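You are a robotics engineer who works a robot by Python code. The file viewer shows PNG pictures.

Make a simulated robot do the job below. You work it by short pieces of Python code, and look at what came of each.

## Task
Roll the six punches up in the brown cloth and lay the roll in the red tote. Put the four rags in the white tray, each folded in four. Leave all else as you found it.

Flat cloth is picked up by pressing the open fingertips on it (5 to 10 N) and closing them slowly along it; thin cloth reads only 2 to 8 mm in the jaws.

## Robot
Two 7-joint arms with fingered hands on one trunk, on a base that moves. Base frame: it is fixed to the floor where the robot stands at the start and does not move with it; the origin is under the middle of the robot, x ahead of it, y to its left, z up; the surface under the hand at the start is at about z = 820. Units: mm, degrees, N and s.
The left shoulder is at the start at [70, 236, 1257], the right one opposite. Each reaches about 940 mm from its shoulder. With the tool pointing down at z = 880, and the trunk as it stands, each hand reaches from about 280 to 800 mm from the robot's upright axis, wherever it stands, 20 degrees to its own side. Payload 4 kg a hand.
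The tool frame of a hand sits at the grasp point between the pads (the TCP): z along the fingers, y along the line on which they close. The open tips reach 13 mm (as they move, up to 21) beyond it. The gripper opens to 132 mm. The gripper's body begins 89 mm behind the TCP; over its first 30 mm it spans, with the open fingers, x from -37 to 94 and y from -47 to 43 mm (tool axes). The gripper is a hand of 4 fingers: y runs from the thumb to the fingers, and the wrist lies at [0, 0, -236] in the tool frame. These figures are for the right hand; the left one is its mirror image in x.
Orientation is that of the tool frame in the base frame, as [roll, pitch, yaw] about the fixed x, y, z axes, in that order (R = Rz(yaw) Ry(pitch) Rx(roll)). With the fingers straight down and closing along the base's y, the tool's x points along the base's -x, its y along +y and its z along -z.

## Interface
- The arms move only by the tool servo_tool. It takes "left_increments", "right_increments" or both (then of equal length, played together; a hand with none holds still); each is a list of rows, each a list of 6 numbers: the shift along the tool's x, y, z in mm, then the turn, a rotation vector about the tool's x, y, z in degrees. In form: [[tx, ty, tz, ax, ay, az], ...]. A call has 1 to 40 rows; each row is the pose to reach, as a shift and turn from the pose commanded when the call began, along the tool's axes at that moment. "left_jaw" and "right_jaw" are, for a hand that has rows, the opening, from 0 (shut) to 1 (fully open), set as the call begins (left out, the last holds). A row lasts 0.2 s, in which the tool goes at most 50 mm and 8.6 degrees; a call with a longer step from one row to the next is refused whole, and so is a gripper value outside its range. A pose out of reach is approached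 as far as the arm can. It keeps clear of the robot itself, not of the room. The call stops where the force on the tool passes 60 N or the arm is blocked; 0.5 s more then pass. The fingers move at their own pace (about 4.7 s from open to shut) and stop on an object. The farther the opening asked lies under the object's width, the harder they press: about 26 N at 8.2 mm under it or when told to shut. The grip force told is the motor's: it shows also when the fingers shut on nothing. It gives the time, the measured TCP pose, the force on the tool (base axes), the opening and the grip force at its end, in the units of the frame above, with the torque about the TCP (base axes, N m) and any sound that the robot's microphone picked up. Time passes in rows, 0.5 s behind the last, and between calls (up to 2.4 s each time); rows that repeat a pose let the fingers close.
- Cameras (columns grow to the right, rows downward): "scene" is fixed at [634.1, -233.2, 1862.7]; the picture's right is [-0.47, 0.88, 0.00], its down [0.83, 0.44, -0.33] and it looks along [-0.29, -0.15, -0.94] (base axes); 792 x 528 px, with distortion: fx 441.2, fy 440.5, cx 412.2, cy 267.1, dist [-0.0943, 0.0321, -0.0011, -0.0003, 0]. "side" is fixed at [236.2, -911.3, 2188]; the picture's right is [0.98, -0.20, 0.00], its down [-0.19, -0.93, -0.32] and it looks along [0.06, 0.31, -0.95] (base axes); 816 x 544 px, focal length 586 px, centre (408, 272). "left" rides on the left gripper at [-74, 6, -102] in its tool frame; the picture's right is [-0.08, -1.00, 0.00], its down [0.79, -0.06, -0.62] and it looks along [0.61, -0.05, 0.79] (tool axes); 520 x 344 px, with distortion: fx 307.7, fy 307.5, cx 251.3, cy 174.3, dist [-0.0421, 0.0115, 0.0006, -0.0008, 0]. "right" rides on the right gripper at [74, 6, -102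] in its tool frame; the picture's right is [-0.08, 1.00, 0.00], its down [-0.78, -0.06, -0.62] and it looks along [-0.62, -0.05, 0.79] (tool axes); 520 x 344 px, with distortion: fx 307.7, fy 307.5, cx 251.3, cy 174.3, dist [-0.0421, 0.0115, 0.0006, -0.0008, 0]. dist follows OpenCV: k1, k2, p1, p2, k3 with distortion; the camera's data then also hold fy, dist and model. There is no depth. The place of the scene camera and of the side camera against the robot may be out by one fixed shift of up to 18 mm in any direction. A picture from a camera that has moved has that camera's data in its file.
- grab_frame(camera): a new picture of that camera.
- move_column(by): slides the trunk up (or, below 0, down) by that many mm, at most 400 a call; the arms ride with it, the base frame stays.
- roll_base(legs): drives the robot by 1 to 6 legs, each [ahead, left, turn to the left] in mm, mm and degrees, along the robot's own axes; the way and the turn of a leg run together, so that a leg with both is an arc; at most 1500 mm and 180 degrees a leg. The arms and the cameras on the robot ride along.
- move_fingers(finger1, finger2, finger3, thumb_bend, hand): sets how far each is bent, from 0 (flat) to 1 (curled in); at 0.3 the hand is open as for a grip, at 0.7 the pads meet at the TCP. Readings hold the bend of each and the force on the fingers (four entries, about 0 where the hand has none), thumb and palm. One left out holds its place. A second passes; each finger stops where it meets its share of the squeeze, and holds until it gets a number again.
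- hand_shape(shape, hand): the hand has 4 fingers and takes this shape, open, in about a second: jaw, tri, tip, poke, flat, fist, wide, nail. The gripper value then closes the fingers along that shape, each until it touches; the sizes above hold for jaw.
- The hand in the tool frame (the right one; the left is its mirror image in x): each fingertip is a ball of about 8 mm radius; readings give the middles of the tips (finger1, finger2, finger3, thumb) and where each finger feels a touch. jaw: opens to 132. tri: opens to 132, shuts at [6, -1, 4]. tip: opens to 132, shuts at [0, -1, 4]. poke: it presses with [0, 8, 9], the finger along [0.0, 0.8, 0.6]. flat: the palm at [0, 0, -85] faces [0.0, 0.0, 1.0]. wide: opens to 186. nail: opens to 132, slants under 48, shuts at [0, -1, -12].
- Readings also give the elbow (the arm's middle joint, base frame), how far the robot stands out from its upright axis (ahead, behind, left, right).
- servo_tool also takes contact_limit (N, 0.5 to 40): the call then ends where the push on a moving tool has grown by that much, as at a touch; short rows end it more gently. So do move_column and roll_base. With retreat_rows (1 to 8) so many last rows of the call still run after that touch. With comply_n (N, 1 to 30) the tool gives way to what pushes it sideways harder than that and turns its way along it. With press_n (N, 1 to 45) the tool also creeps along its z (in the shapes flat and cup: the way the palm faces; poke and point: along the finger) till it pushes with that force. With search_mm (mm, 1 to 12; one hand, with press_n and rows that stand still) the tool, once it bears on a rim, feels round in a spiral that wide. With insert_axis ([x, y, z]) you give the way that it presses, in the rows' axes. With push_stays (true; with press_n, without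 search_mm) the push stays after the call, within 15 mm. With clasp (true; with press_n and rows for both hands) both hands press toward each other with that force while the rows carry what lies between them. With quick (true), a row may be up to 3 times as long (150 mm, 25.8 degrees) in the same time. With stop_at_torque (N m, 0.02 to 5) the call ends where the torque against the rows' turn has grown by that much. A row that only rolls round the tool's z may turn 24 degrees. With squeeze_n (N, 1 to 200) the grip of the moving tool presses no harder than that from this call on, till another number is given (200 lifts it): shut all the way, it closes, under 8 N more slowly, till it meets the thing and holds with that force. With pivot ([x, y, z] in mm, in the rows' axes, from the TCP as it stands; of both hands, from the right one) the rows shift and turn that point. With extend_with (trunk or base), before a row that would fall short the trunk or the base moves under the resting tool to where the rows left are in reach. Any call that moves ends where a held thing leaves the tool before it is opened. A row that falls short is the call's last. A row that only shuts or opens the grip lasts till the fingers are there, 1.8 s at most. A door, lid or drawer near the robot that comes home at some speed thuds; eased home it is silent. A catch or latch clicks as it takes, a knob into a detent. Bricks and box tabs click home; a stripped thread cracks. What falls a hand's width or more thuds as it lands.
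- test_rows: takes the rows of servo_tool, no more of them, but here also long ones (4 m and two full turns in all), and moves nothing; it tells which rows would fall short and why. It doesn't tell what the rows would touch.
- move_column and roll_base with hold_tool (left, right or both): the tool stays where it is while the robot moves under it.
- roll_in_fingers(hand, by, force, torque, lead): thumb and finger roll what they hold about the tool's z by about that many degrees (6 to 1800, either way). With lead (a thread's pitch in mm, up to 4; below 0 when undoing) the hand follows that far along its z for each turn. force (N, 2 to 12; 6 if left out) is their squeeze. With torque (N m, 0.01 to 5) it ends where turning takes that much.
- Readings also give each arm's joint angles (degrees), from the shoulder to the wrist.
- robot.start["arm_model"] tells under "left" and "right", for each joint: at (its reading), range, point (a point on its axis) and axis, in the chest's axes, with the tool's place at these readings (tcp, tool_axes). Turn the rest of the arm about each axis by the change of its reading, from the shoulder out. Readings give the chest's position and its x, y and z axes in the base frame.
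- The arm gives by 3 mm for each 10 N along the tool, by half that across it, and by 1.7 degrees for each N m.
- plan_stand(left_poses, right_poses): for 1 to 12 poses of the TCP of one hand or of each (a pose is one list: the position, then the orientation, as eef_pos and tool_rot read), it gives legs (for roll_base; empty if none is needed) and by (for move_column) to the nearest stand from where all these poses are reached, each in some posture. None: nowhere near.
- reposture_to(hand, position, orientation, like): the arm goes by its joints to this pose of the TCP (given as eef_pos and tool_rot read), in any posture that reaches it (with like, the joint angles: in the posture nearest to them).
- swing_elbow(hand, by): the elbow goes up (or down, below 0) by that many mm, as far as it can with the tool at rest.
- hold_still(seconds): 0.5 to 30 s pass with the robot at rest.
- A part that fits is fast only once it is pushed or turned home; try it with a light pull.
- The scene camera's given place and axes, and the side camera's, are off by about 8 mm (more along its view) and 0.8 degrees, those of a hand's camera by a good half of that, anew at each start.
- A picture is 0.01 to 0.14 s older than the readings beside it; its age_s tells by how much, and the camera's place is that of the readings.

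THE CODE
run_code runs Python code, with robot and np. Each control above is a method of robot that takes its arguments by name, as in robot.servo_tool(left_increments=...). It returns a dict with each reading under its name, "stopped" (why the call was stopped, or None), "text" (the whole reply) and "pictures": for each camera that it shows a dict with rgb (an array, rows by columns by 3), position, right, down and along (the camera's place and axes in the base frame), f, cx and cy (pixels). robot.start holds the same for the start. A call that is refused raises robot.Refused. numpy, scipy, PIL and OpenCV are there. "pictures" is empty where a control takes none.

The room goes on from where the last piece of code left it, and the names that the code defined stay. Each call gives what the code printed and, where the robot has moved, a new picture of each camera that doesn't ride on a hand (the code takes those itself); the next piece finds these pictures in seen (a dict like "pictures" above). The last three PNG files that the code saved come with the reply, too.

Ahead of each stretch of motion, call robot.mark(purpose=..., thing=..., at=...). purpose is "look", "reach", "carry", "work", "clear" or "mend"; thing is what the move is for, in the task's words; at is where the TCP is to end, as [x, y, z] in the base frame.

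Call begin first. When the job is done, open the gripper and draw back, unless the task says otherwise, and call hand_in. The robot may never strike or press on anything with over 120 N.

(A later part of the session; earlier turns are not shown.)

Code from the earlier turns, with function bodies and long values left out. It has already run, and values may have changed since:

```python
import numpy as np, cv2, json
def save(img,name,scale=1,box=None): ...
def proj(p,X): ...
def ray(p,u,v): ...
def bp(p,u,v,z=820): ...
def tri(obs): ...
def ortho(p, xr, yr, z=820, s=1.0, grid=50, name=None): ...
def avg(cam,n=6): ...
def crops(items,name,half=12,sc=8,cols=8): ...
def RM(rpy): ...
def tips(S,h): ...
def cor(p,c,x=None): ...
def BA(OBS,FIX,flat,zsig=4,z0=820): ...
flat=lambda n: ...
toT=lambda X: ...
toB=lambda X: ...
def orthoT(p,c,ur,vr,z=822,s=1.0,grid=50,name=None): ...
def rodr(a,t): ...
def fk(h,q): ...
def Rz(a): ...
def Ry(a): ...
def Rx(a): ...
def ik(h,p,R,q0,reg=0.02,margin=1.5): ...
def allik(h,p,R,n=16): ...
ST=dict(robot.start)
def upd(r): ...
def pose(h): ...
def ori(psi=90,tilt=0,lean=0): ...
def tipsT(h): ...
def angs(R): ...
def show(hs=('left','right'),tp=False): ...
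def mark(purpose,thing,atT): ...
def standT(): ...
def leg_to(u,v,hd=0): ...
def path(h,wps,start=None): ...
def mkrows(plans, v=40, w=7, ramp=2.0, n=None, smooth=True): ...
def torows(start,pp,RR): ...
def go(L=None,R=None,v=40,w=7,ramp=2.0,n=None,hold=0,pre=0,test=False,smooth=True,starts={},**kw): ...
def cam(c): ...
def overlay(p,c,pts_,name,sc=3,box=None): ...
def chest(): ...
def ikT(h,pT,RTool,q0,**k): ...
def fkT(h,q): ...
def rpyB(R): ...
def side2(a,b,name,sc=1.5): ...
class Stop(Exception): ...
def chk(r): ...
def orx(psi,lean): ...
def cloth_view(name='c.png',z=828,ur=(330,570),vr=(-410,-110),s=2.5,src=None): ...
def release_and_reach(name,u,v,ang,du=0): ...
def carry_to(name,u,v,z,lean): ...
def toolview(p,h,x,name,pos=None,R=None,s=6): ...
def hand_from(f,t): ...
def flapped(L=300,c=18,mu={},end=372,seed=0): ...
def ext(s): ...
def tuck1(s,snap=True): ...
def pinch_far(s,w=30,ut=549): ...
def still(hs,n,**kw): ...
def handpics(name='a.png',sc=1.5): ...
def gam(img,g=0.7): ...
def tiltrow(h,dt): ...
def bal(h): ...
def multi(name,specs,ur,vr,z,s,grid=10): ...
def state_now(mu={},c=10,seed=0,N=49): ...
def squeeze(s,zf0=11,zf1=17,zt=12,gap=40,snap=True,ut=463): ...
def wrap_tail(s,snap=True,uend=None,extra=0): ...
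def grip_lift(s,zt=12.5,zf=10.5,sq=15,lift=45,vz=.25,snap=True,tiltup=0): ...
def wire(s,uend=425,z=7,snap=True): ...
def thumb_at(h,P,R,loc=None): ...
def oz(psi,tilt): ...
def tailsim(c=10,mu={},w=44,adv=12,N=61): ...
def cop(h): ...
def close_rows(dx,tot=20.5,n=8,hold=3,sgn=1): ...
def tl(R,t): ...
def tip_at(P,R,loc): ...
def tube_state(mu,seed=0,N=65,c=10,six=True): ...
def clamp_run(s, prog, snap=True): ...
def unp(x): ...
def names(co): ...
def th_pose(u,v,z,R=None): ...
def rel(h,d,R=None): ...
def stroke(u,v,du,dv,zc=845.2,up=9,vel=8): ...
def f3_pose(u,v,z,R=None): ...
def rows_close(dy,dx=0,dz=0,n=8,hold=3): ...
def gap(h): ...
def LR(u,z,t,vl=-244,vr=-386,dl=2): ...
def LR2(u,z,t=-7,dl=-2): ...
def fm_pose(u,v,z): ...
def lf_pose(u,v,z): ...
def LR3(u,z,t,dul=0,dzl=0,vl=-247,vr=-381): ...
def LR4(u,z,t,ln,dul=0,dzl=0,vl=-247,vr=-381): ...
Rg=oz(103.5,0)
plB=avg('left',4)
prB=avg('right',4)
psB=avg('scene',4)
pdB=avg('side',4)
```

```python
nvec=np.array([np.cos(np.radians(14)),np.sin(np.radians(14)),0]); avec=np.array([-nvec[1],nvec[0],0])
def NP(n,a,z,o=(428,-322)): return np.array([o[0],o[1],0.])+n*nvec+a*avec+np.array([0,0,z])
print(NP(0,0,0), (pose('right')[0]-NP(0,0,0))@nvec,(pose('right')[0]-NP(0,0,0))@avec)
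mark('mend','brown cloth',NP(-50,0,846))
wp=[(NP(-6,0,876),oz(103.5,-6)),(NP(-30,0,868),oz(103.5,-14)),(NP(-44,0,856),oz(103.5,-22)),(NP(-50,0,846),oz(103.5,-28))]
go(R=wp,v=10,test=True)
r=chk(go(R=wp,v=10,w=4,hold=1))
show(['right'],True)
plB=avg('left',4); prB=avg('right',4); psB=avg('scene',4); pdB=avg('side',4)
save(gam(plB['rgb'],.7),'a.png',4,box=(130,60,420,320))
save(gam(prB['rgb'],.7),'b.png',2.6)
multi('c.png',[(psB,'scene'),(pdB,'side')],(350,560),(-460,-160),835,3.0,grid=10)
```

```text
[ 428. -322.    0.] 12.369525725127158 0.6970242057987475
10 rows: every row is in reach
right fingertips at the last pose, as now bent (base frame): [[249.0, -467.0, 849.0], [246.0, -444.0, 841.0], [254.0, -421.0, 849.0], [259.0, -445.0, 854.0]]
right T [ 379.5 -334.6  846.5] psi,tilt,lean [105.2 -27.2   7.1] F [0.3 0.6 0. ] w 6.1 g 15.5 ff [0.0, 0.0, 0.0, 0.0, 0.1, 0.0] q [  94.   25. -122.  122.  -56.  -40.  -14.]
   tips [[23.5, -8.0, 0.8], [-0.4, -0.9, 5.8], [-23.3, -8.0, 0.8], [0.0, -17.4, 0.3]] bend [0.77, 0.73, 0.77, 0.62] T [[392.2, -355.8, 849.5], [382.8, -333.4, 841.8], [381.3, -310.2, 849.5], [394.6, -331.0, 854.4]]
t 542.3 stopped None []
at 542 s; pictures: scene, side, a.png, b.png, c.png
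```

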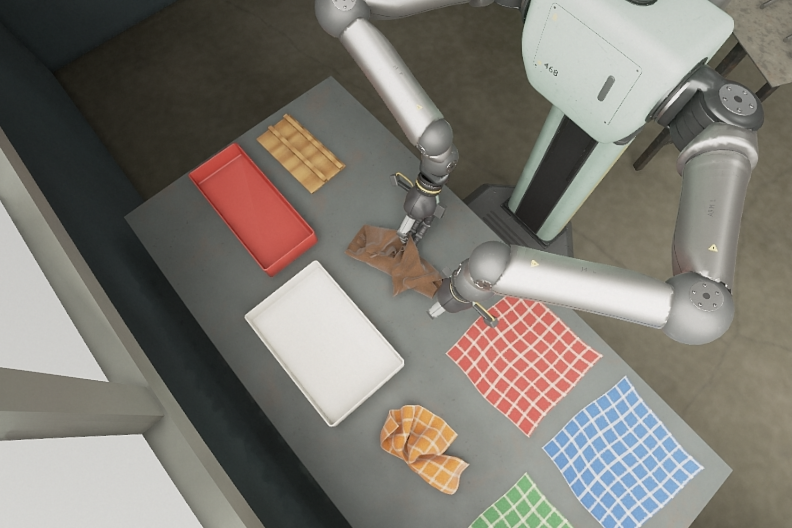

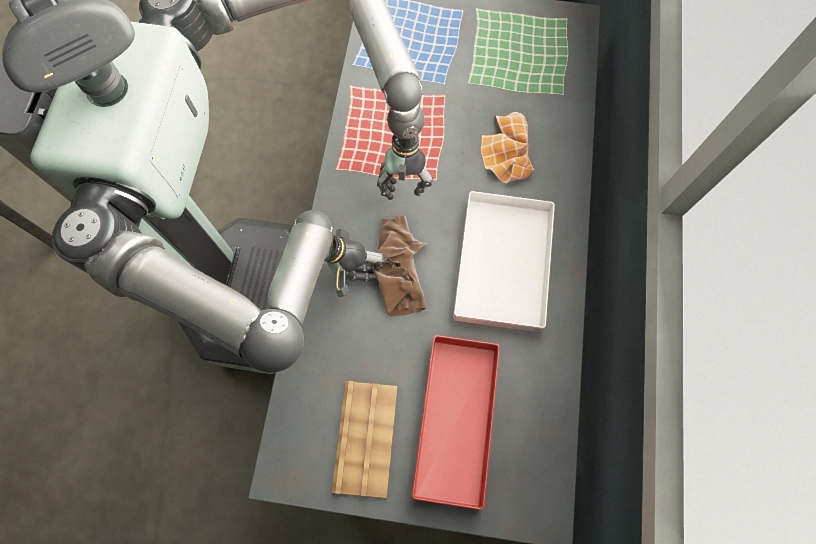

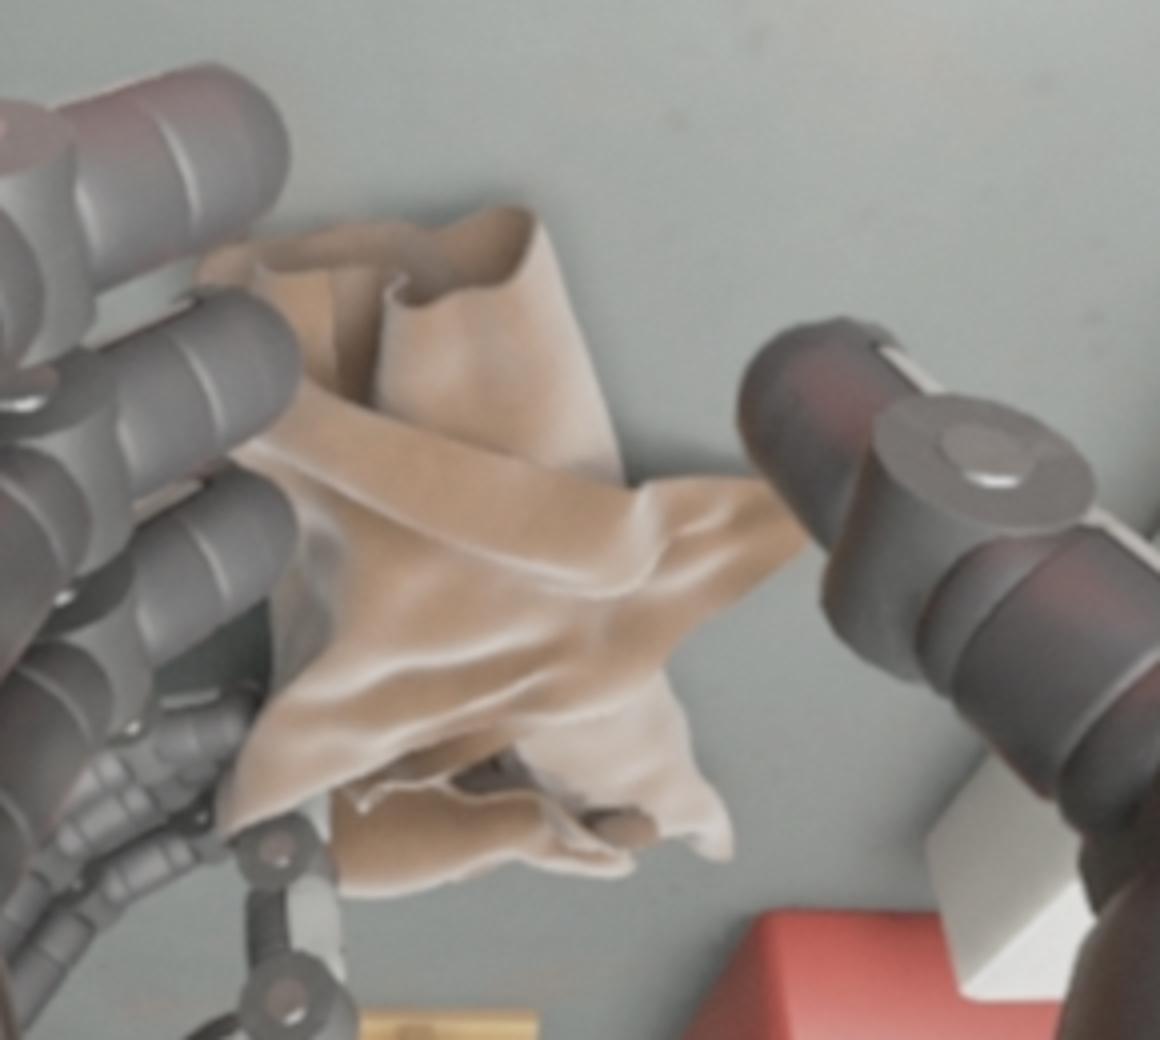

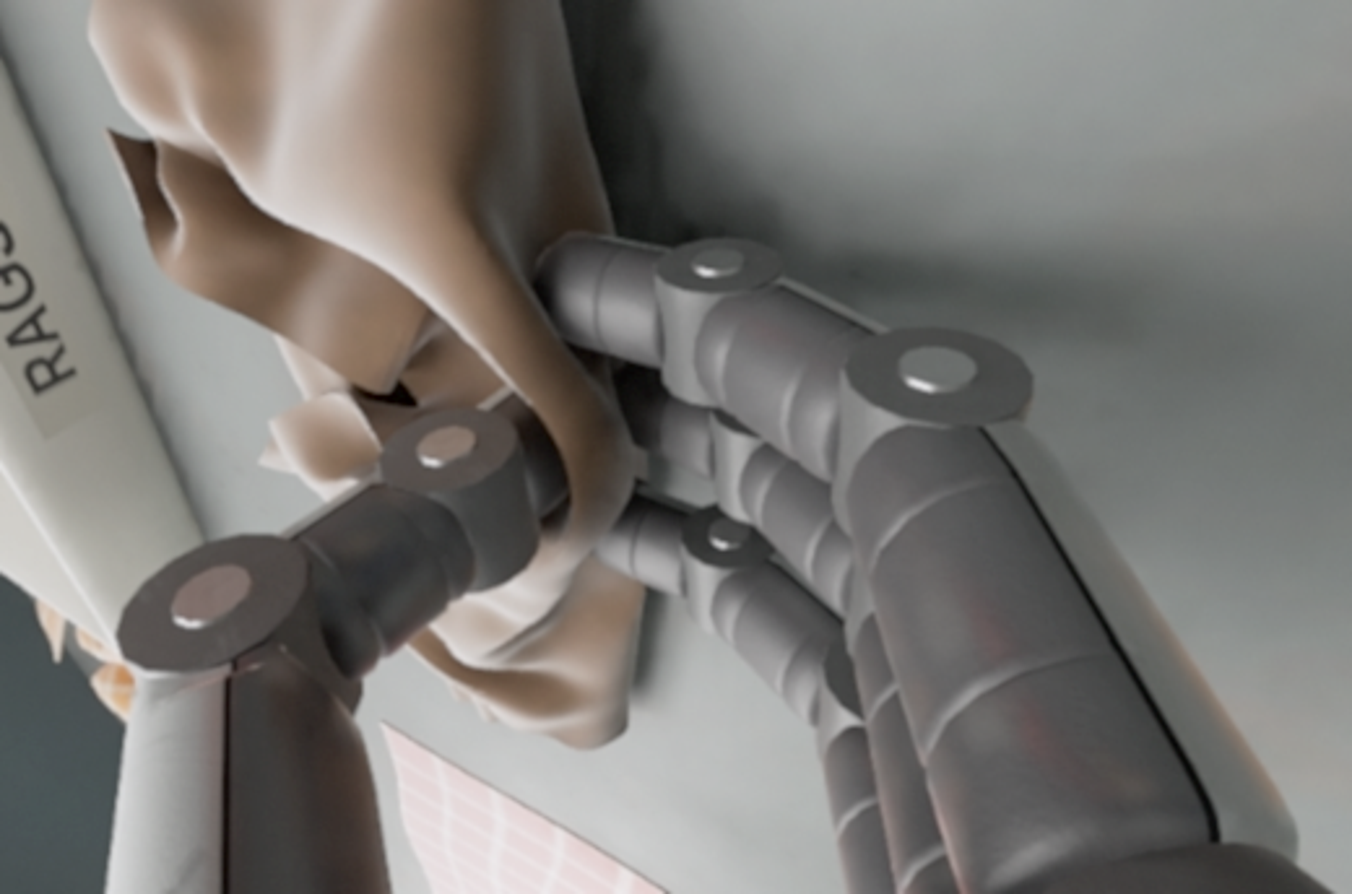

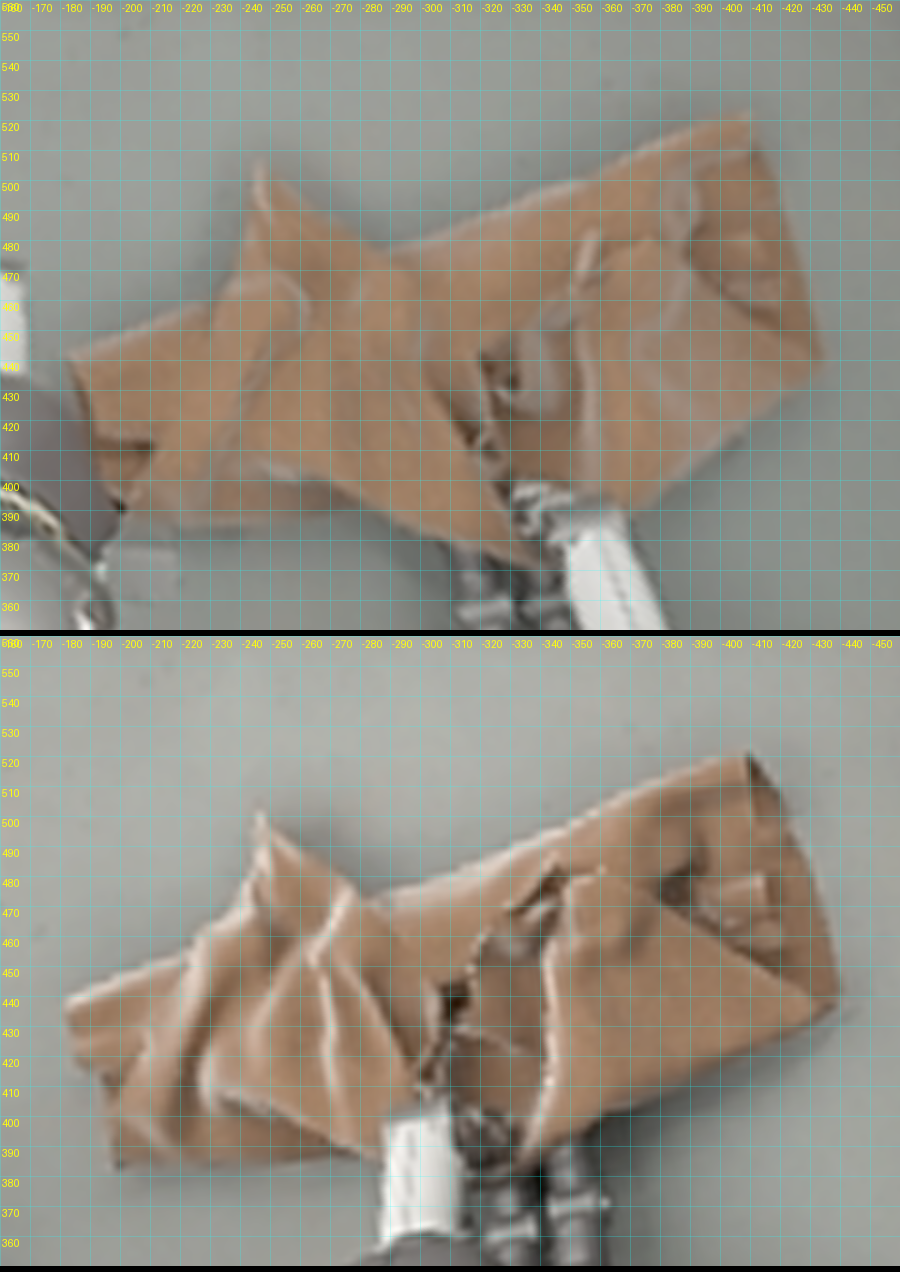

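```python
psB=avg('scene',12); pdB=avg('side',12)
save(gam(psB['rgb'],.65),'a.png',11,box=(340,215,450,310))
save(gam(pdB['rgb'],.65),'b.png',10,box=(360,208,445,322))
prB=avg('right',8)
save(gam(prB['rgb'],.55),'c.png',6,box=(20,30,230,220))
```

```text
at 542 s; pictures: a.png, b.png, c.png
```

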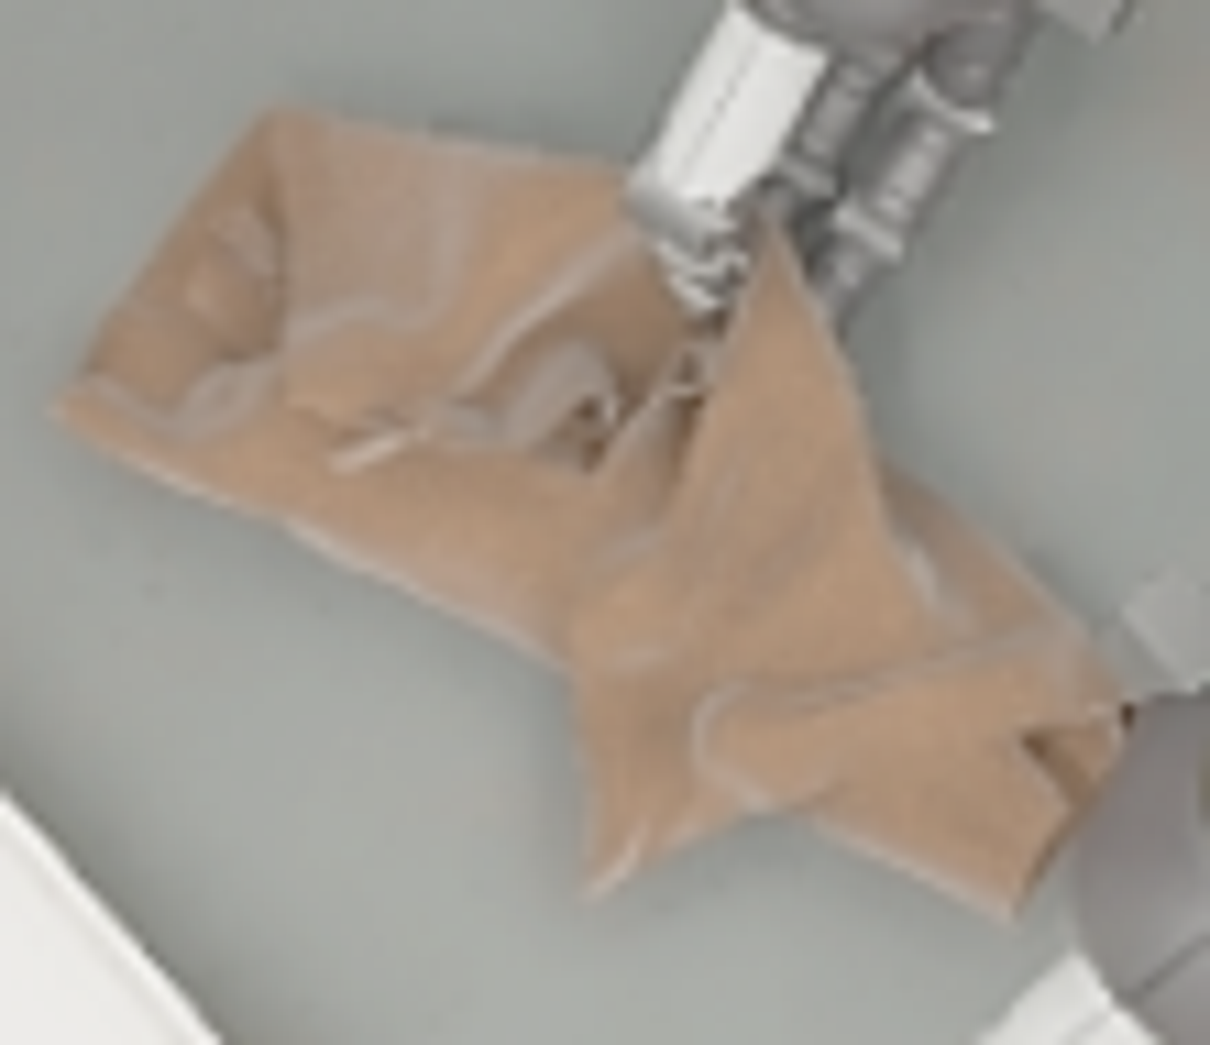

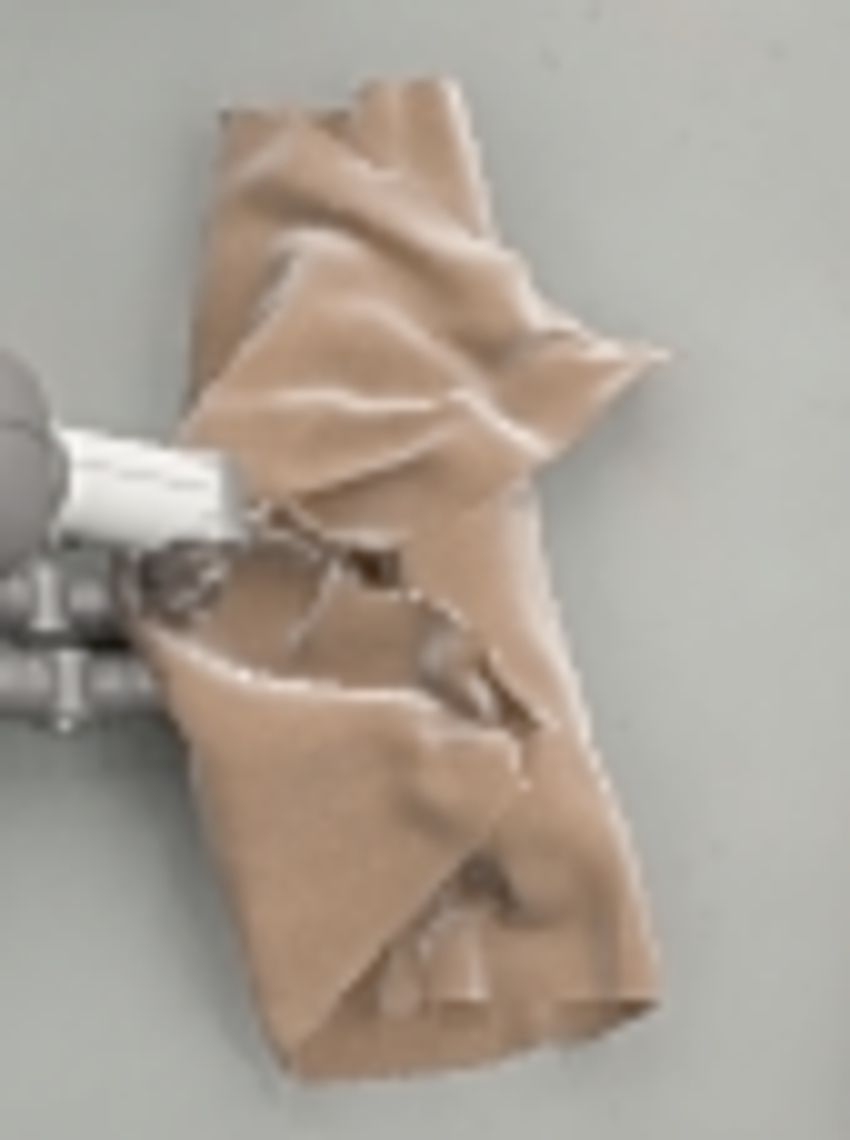

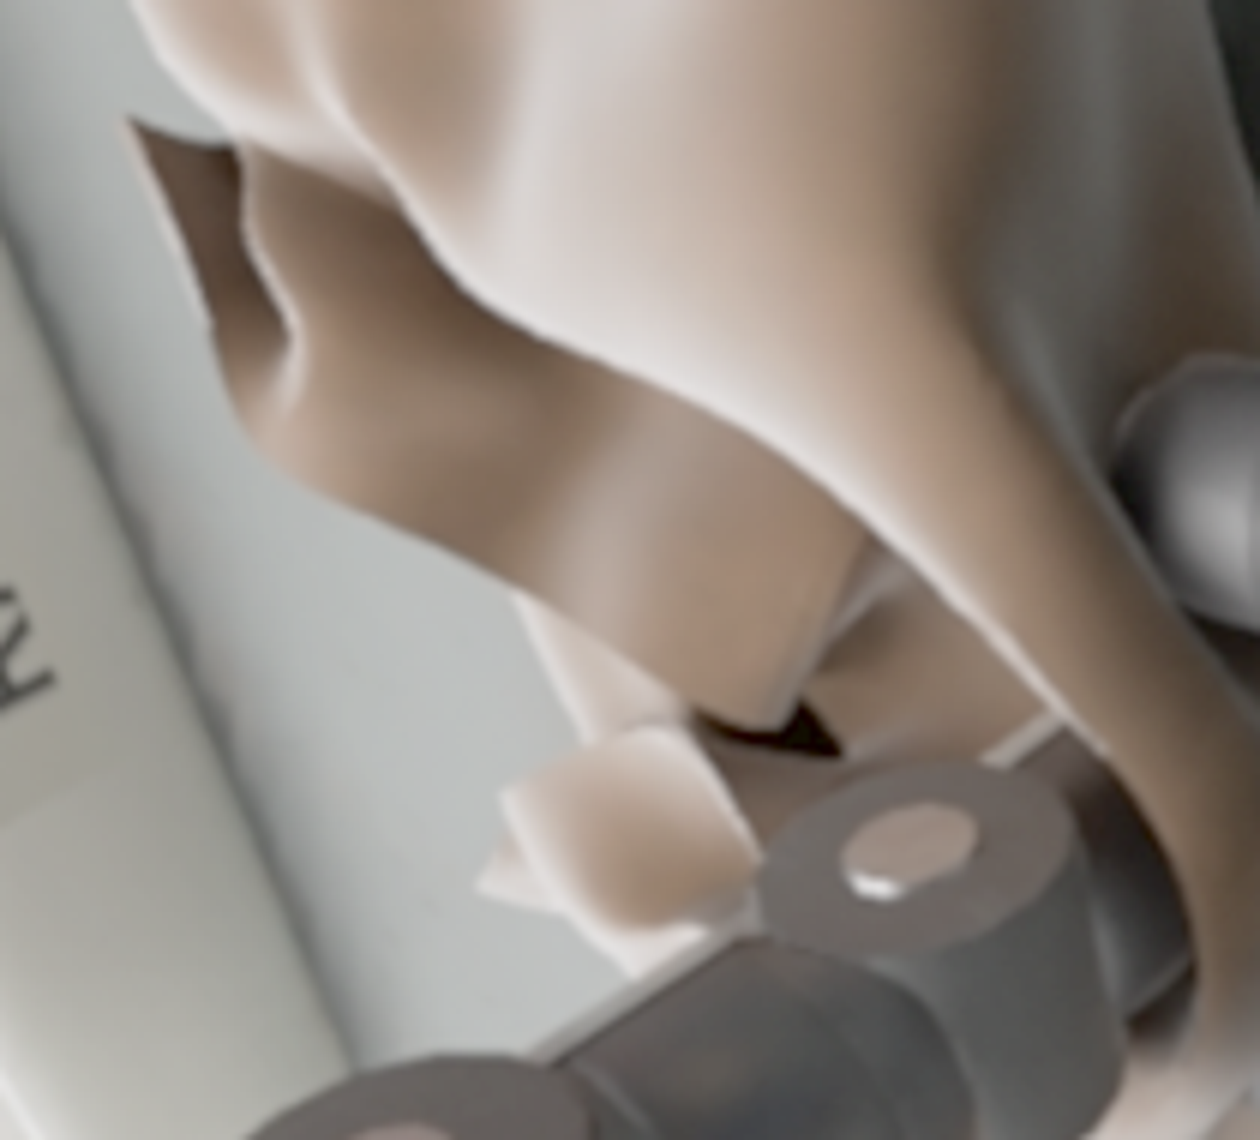

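```python
import os,glob
fs=sorted(glob.glob('*'),key=os.path.getmtime); print(len(fs),fs[-25:])
p0=robot.start['pictures']['side']; save(p0['rgb'],'a.png',8,box=(335,370,415,505))
# dark triangle: right cam px, side cam px
pr_=cor(prB,'right'); pd_=cor(pdB,'side'); ps_=cor(psB,'scene')
o=[(pr_,20+800/6,30+735/6),(pd_,360+375/10,208+568/10)]
try:
    X=tri(o); print(X, toT(X[0] if isinstance(X,tuple) else X))
except Exception as e: print(e)
for z in (830,840,850): print(z,toT(bp(pr_,20+800/6,30+735/6,z)).round(1),toT(bp(pd_,360+37.5,208+56.8,z)).round(1),toT(bp(ps_,340+590/11,215+415/11,z)).round(1))
```

```text
21 ['now.json', 'printed.txt', 'side.png', 'o_side.png', 'o_scene.png', 'scene.png', 'left.png', 'right.png', 'xsec.py', '__pycache__', 's1.png', 's2.png', 'cv.png', 'm.png', 's.png', 'd.png', 'hp.png', 'a.png', 'b.png', 'pics', 'c.png']
(array([ 306.42276174, -442.12439899,  843.82531274]), [np.float64(3.9374497152264882), np.float64(3.937449715226414)]) [ 438.07158309 -312.18933547  843.82531274]
830 [ 450.8 -291.   830. ] [ 439.6 -310.8  830. ] [ 431.8 -329.5  830. ]
840 [ 440.7 -303.2  840. ] [ 440.3 -314.2  840. ] [ 434.1 -326.4  840. ]
850 [ 430.7 -315.4  850. ] [ 441.  -317.6  850. ] [ 436.4 -323.2  850. ]
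at 542 s; pictures: a.png
```

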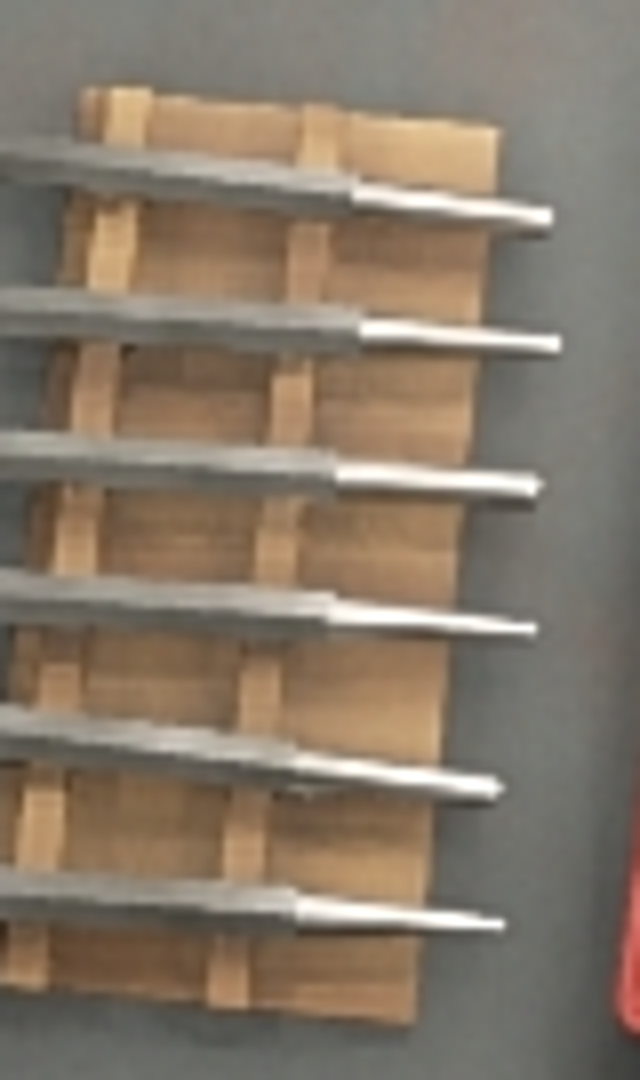

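```python
nvec=np.array([np.cos(np.radians(18)),np.sin(np.radians(18)),0]); avec=np.array([-nvec[1],nvec[0],0])
mark('work','brown cloth',NP(24,0,864))
wp=[(NP(-34,0,866),oz(104,-16)),(NP(-10,0,876),oz(106,-6)),(NP(12,0,875),oz(108,0)),(NP(24,0,864),oz(108,4))]
r=chk(go(R=wp,v=10,w=4,hold=1))
show(['right'],True)
handpics('hp.png',1.5)
mark('clear','brown cloth',NP(42,0,890))
r=chk(go(R=[(NP(34,0,863),oz(108,2)),(NP(42,0,864),oz(108,0))],n=7,right_jaw=0.36))
r=chk(go(R=[(NP(42,0,892),oz(108,0))],v=10))
plB=avg('left',3); prB=avg('right',3); psB=avg('scene',3); pdB=avg('side',3)
save(gam(plB['rgb'],.7),'a.png',4,box=(130,60,430,320))
multi('c.png',[(psB,'scene'),(pdB,'side'),(prB,'right')],(380,560),(-460,-160),826,3.0,grid=10)
```

```text
right T [ 450.2 -314.3  864.3] psi,tilt,lean [108.    3.9  -1.5] F [-1.6  0.8  3.2] w 6.1 g 16.2 ff [0.0, 0.0, 0.0, 0.1, 0.1, 0.0] q [  96.    9. -117.   79.  -69.   14.  -38.]
   tips [[23.5, -8.0, 0.8], [0.3, 0.0, 4.5], [-23.3, -8.0, 0.8], [0.0, -17.4, 0.3]] bend [0.77, 0.73, 0.77, 0.62] T [[465.0, -334.2, 863.0], [450.0, -314.7, 859.8], [450.5, -289.7, 862.8], [466.7, -308.9, 862.7]]
t 545.2 stopped None []
at 548 s; pictures: scene, side, hp.png, a.png, c.png
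```

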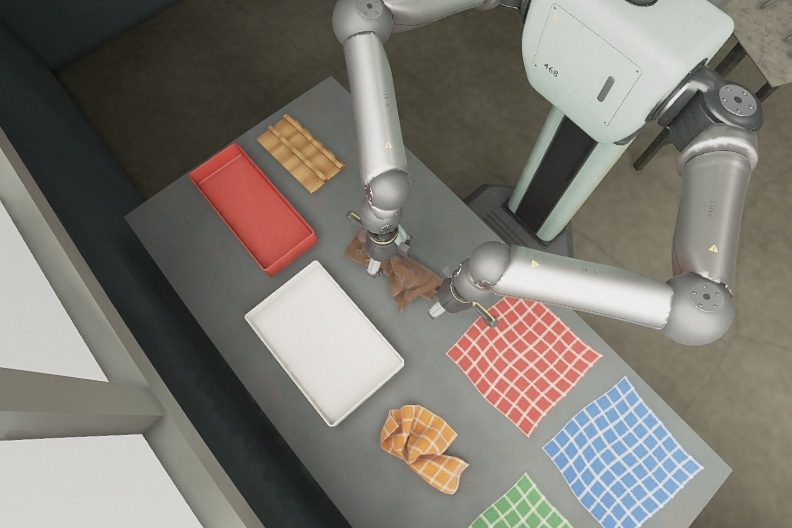

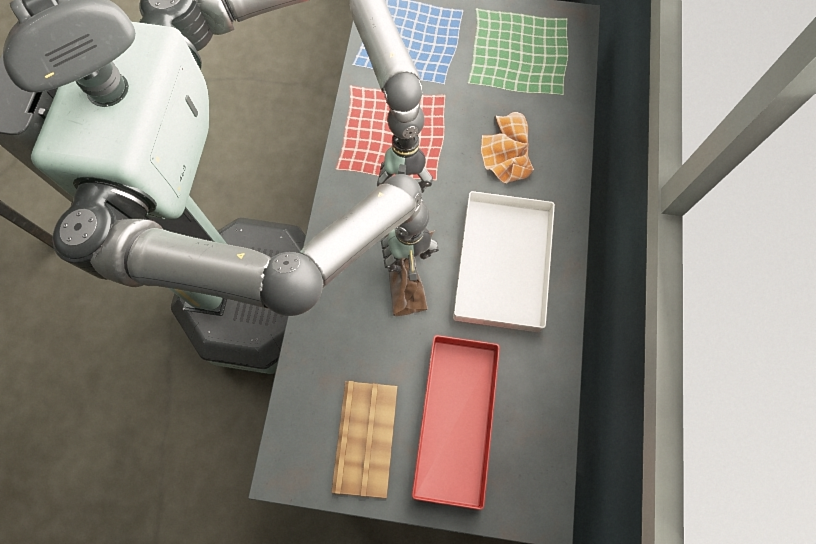

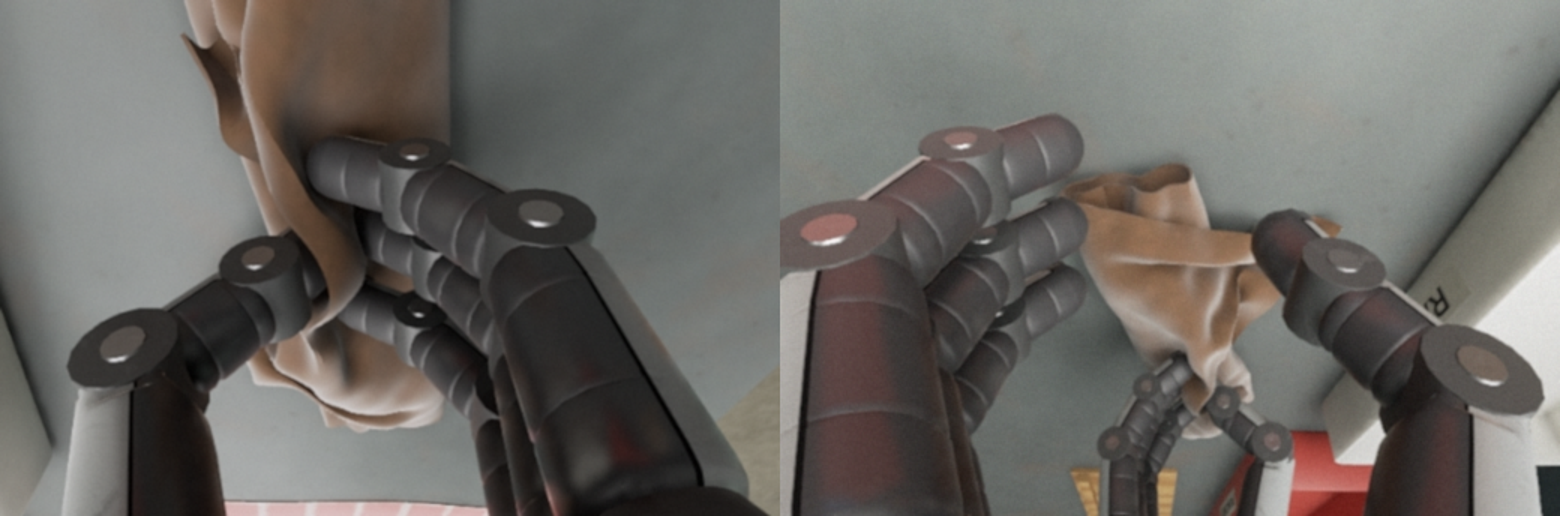

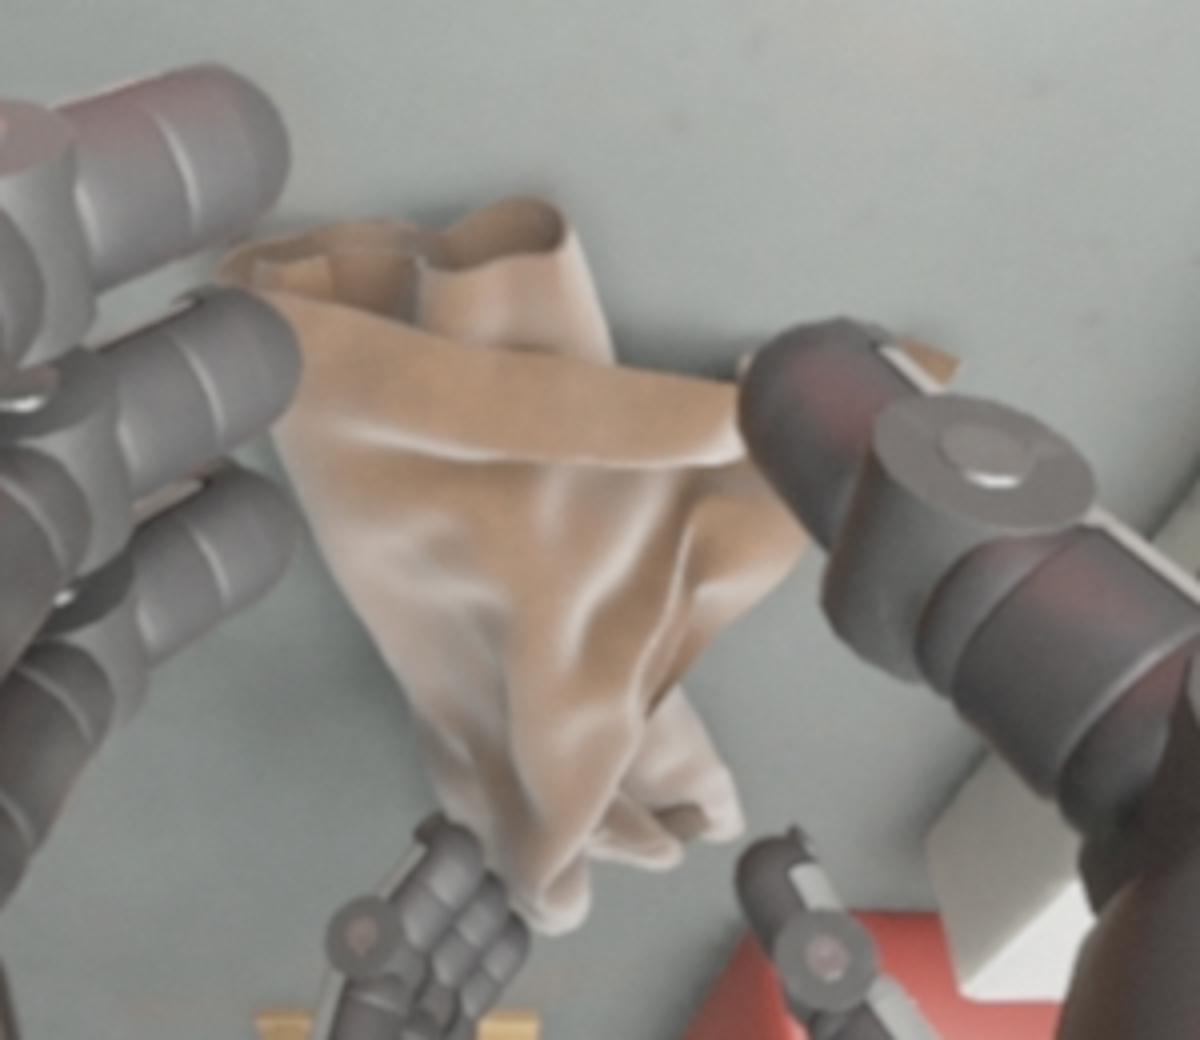

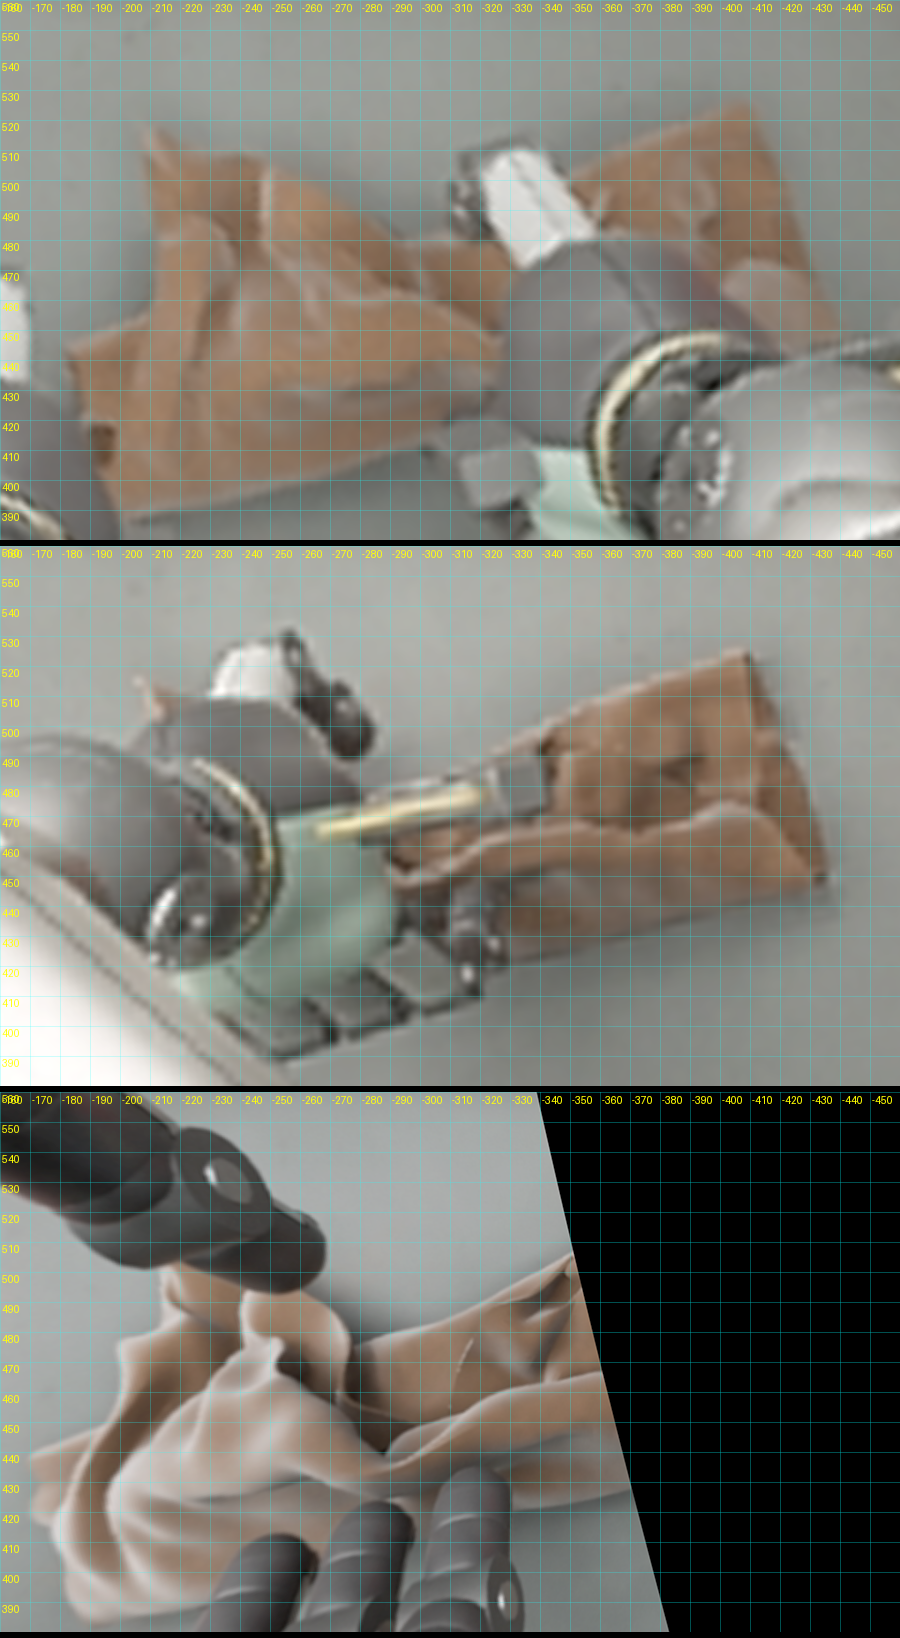

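```python
prB=avg('right',8); psB=avg('scene',10); pdB=avg('side',10)
save(gam(prB['rgb'],.65),'a.png',3)
save(gam(pdB['rgb'],.65),'b.png',12,box=(375,250,445,325))
save(gam(psB['rgb'],.65),'c.png',11,box=(340,215,450,315))
```

```text
at 548 s; pictures: a.png, b.png, c.png
```

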